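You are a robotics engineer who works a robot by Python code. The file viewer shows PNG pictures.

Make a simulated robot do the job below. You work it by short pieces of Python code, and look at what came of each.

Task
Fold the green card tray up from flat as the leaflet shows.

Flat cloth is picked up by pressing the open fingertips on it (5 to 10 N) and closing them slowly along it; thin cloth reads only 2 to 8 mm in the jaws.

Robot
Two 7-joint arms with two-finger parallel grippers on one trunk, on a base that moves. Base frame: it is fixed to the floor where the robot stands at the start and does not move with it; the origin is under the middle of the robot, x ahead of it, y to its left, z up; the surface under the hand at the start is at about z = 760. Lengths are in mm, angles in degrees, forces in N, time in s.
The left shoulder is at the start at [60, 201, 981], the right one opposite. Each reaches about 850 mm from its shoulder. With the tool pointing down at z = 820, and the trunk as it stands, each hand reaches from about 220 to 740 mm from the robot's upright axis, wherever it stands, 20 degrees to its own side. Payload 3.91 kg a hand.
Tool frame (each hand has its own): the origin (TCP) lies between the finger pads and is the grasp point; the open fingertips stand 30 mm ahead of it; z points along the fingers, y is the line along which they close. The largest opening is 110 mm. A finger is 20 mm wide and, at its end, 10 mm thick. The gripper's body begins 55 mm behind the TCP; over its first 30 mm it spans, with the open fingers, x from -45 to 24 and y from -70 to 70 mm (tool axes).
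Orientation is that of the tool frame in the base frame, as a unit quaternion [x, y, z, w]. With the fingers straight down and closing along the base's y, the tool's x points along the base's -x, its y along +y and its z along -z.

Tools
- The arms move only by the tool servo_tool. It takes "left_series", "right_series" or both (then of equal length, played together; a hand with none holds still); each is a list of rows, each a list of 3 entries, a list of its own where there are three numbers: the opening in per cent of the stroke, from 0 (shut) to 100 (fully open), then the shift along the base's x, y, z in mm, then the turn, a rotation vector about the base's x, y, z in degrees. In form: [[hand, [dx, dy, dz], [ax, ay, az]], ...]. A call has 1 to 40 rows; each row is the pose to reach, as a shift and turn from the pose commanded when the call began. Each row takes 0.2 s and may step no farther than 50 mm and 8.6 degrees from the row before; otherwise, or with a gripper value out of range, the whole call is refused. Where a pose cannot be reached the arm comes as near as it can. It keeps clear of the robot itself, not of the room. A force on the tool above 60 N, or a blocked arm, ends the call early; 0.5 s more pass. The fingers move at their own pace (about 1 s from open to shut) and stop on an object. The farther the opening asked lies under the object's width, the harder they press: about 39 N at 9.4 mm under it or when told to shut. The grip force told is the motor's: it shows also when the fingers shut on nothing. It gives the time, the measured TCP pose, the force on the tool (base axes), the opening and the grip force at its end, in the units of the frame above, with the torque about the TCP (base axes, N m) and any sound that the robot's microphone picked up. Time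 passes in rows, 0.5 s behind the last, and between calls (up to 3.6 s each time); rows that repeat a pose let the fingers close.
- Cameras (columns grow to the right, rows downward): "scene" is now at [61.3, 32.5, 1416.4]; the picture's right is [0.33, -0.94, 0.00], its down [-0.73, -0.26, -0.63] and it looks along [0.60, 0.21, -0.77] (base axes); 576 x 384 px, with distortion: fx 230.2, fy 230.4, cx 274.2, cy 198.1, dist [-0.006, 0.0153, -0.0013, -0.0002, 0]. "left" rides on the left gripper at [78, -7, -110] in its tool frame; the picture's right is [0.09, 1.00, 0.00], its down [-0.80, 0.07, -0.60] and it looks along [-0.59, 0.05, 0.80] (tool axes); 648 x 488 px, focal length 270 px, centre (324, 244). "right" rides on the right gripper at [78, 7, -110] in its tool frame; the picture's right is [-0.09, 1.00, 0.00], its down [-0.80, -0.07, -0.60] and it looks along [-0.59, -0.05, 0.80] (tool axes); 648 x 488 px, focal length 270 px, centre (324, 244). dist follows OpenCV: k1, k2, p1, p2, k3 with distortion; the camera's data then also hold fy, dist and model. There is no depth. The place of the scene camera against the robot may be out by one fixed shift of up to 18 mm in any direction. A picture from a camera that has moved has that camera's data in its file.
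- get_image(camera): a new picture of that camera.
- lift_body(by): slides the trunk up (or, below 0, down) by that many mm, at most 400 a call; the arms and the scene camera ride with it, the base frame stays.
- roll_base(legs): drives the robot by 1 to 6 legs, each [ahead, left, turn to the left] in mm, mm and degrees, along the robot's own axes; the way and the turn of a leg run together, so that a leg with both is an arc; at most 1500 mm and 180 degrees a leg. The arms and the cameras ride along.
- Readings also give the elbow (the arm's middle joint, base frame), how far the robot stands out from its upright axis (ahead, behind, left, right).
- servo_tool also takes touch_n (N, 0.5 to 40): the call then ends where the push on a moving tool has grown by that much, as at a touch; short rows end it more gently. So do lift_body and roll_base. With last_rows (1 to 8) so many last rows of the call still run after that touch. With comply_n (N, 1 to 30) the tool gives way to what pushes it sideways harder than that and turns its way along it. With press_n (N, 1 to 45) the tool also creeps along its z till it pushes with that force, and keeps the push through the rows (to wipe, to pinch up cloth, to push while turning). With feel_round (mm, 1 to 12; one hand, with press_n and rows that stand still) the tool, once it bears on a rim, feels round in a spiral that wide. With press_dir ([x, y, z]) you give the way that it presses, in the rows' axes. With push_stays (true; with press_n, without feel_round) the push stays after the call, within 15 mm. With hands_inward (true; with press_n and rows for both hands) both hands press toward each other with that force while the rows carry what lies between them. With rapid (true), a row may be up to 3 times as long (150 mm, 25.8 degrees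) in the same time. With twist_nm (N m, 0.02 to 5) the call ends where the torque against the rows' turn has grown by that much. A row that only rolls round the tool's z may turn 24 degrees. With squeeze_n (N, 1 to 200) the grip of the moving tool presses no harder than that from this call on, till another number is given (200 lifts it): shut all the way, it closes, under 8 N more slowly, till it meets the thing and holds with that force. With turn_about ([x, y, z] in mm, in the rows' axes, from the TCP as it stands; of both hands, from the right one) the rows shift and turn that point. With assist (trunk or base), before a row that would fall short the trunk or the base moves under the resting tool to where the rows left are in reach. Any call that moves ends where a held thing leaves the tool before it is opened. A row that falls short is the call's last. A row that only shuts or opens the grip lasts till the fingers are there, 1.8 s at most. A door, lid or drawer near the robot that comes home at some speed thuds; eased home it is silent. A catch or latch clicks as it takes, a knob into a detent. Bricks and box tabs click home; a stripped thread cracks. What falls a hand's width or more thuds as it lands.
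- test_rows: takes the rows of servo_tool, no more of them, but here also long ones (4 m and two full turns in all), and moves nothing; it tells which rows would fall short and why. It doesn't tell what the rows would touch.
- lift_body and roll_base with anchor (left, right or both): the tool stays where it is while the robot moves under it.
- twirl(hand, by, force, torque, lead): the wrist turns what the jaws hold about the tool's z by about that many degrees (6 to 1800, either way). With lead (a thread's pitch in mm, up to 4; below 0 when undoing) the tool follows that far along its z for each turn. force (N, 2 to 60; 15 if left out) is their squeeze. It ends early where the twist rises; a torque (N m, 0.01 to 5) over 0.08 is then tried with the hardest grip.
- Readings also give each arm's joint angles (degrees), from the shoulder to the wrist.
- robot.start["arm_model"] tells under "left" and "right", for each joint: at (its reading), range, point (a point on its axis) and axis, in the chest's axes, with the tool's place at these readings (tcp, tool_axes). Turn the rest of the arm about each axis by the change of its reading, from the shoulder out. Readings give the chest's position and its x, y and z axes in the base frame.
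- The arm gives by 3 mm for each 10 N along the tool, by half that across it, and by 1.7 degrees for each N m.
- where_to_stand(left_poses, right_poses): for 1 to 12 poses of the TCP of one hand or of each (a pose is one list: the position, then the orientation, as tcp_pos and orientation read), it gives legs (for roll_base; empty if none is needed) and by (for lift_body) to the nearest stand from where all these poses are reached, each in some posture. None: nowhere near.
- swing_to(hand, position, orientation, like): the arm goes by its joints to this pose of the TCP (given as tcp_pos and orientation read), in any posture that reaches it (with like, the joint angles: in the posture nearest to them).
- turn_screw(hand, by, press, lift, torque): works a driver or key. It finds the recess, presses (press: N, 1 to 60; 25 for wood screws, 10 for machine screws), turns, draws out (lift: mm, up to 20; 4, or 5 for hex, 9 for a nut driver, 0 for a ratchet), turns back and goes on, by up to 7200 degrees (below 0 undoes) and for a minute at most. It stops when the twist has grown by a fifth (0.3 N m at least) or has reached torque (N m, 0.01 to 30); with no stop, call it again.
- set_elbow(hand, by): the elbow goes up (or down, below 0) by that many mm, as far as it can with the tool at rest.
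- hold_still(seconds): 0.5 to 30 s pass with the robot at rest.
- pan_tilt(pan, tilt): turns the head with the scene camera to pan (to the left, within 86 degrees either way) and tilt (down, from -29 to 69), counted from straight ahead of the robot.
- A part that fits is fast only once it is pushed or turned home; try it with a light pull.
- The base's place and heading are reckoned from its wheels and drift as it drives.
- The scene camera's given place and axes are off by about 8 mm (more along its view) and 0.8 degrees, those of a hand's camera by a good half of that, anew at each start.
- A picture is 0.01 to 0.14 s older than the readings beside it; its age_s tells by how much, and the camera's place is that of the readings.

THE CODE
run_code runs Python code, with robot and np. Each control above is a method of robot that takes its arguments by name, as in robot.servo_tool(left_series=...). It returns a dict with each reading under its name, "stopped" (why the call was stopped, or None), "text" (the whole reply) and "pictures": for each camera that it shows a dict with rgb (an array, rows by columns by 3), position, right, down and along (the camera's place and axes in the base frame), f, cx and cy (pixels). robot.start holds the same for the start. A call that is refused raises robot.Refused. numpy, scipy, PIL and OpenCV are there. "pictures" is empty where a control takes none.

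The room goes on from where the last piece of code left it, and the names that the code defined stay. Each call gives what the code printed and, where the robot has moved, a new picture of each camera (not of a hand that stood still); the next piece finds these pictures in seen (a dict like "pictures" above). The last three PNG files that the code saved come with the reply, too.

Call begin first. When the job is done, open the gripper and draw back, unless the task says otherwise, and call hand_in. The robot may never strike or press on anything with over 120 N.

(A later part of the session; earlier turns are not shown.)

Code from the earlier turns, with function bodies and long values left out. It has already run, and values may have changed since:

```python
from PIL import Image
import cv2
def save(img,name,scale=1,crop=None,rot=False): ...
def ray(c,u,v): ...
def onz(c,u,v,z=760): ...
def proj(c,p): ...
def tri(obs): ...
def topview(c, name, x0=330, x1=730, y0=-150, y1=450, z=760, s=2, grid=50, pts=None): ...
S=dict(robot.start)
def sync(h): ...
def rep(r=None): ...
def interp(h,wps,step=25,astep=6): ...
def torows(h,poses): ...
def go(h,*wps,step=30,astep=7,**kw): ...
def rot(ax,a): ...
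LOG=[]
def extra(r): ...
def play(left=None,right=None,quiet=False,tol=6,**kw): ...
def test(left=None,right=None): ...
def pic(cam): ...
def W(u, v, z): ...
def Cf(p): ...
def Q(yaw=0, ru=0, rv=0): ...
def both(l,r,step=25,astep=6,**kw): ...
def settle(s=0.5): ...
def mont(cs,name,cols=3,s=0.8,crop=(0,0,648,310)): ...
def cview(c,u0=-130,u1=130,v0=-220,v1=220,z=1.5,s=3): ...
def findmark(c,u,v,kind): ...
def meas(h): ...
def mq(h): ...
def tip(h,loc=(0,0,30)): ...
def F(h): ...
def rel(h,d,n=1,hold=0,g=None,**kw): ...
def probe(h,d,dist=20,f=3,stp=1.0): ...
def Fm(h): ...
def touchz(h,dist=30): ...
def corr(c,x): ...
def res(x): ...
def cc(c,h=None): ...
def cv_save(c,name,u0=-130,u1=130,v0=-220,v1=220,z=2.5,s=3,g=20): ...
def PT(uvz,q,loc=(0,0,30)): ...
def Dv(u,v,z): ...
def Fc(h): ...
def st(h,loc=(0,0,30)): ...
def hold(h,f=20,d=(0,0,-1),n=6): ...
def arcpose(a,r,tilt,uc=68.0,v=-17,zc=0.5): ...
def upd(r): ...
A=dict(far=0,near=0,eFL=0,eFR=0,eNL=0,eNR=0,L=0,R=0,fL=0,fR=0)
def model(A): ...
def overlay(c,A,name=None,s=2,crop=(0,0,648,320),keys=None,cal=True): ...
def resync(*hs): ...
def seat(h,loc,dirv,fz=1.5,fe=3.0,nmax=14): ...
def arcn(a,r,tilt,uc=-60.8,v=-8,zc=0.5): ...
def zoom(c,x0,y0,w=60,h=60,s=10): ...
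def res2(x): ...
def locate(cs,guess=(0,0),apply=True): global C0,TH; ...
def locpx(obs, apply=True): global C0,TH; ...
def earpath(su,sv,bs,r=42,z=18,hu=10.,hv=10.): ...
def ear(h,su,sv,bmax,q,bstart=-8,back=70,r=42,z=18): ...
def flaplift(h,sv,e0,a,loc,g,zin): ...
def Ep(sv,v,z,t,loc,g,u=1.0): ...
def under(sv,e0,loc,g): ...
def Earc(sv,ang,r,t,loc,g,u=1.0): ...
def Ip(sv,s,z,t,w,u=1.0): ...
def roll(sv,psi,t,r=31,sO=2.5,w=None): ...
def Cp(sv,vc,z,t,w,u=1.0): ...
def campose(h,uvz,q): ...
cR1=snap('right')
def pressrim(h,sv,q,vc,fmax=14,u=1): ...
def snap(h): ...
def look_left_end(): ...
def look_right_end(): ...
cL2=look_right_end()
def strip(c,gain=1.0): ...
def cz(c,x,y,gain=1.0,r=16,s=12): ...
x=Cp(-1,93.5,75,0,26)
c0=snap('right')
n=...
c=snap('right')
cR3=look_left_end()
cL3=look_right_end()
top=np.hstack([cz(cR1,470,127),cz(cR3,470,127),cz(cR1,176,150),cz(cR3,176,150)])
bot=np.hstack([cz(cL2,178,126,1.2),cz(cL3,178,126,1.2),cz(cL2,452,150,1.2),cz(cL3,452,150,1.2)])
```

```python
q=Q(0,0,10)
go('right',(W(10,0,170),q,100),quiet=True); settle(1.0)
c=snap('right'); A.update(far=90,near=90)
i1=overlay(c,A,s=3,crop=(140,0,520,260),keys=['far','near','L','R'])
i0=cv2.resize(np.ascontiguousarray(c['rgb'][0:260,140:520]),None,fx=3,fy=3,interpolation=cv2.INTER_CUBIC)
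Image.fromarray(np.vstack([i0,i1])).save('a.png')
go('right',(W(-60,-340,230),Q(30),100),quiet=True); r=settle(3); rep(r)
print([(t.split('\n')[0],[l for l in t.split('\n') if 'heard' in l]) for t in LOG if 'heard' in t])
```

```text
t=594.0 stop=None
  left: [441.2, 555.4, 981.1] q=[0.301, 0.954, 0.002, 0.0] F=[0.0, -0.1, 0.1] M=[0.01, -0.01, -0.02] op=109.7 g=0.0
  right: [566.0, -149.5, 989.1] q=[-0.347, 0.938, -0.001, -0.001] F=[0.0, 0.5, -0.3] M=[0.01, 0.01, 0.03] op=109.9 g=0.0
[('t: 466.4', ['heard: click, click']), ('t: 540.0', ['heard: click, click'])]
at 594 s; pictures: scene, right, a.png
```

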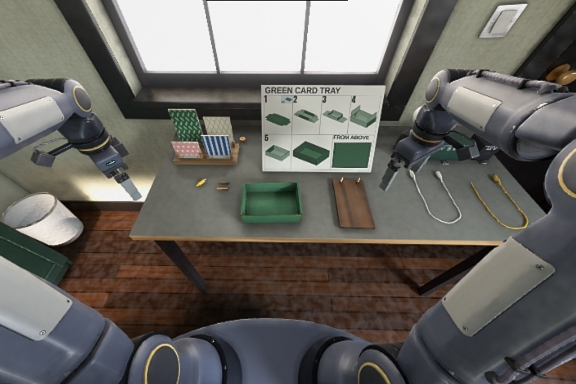

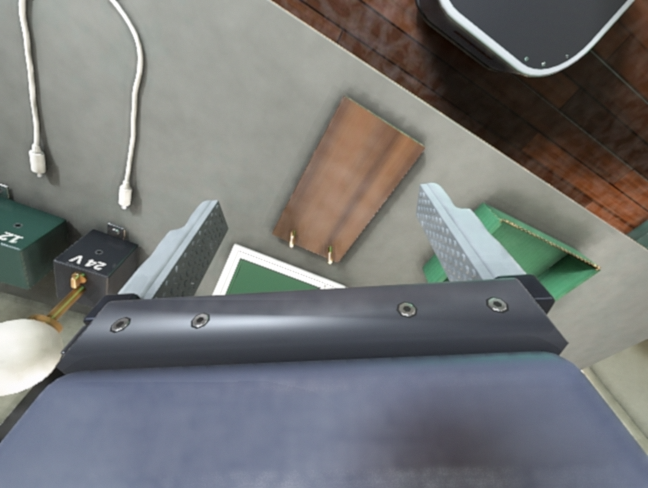

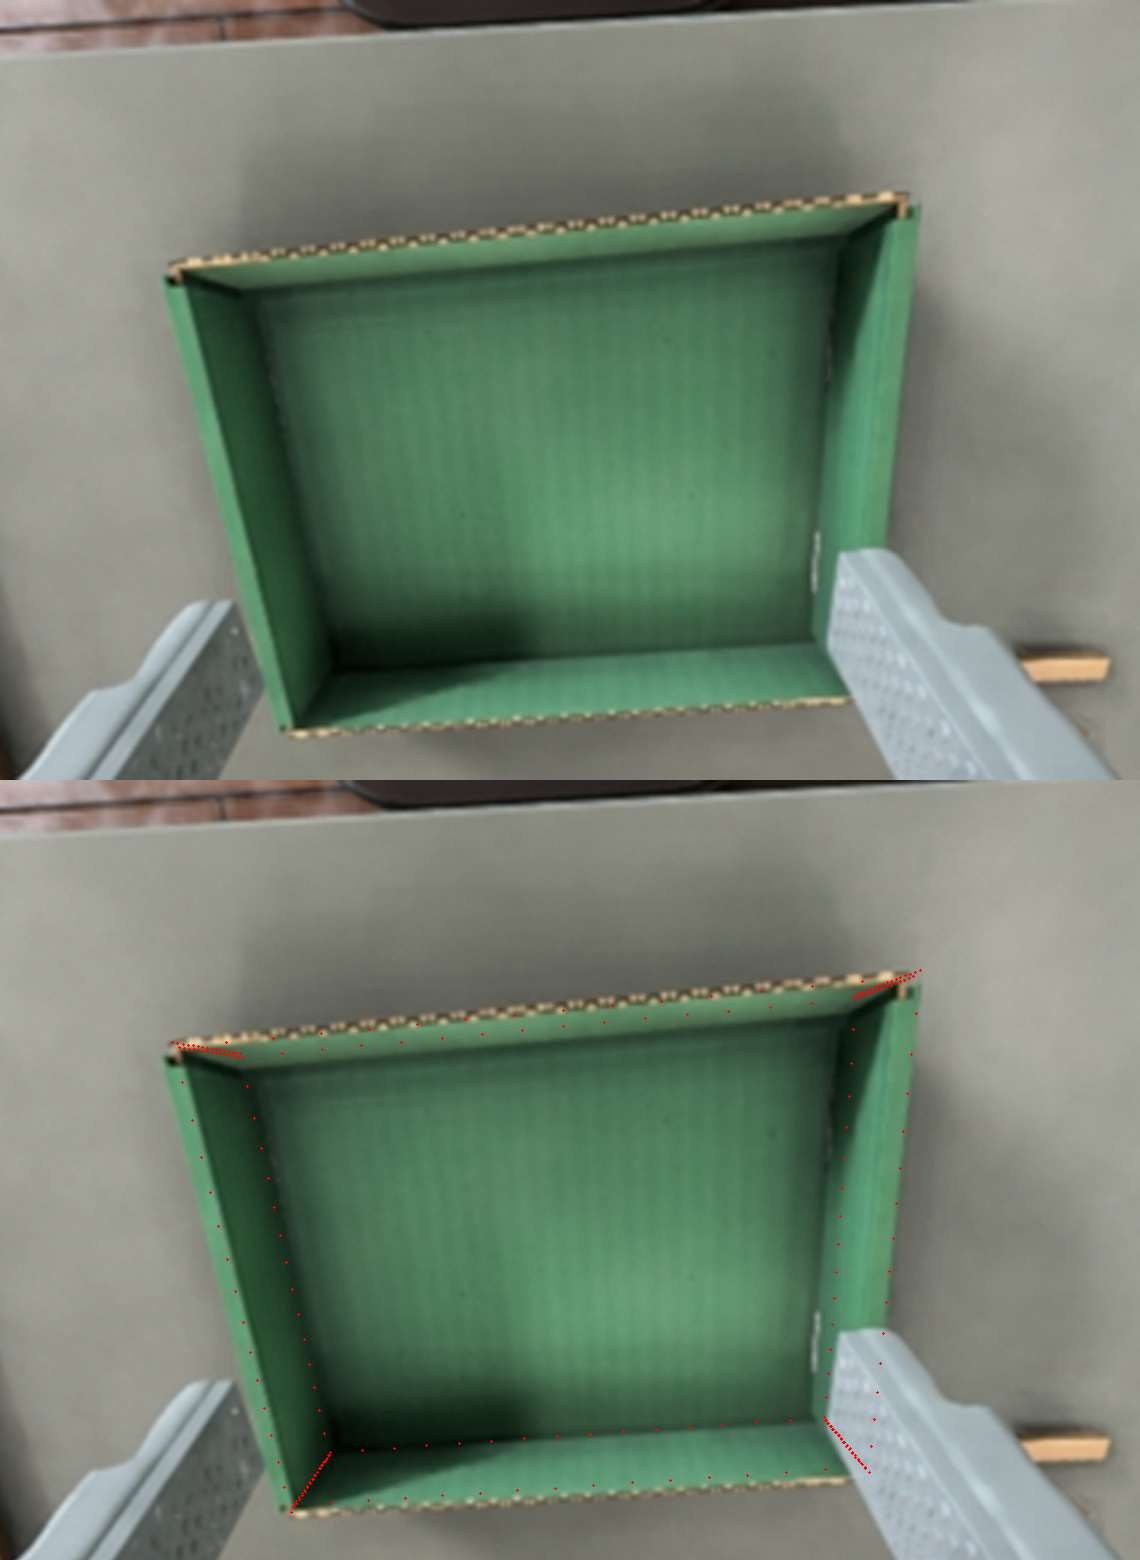

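Request:
hand_in()

```text
Handed in.
```

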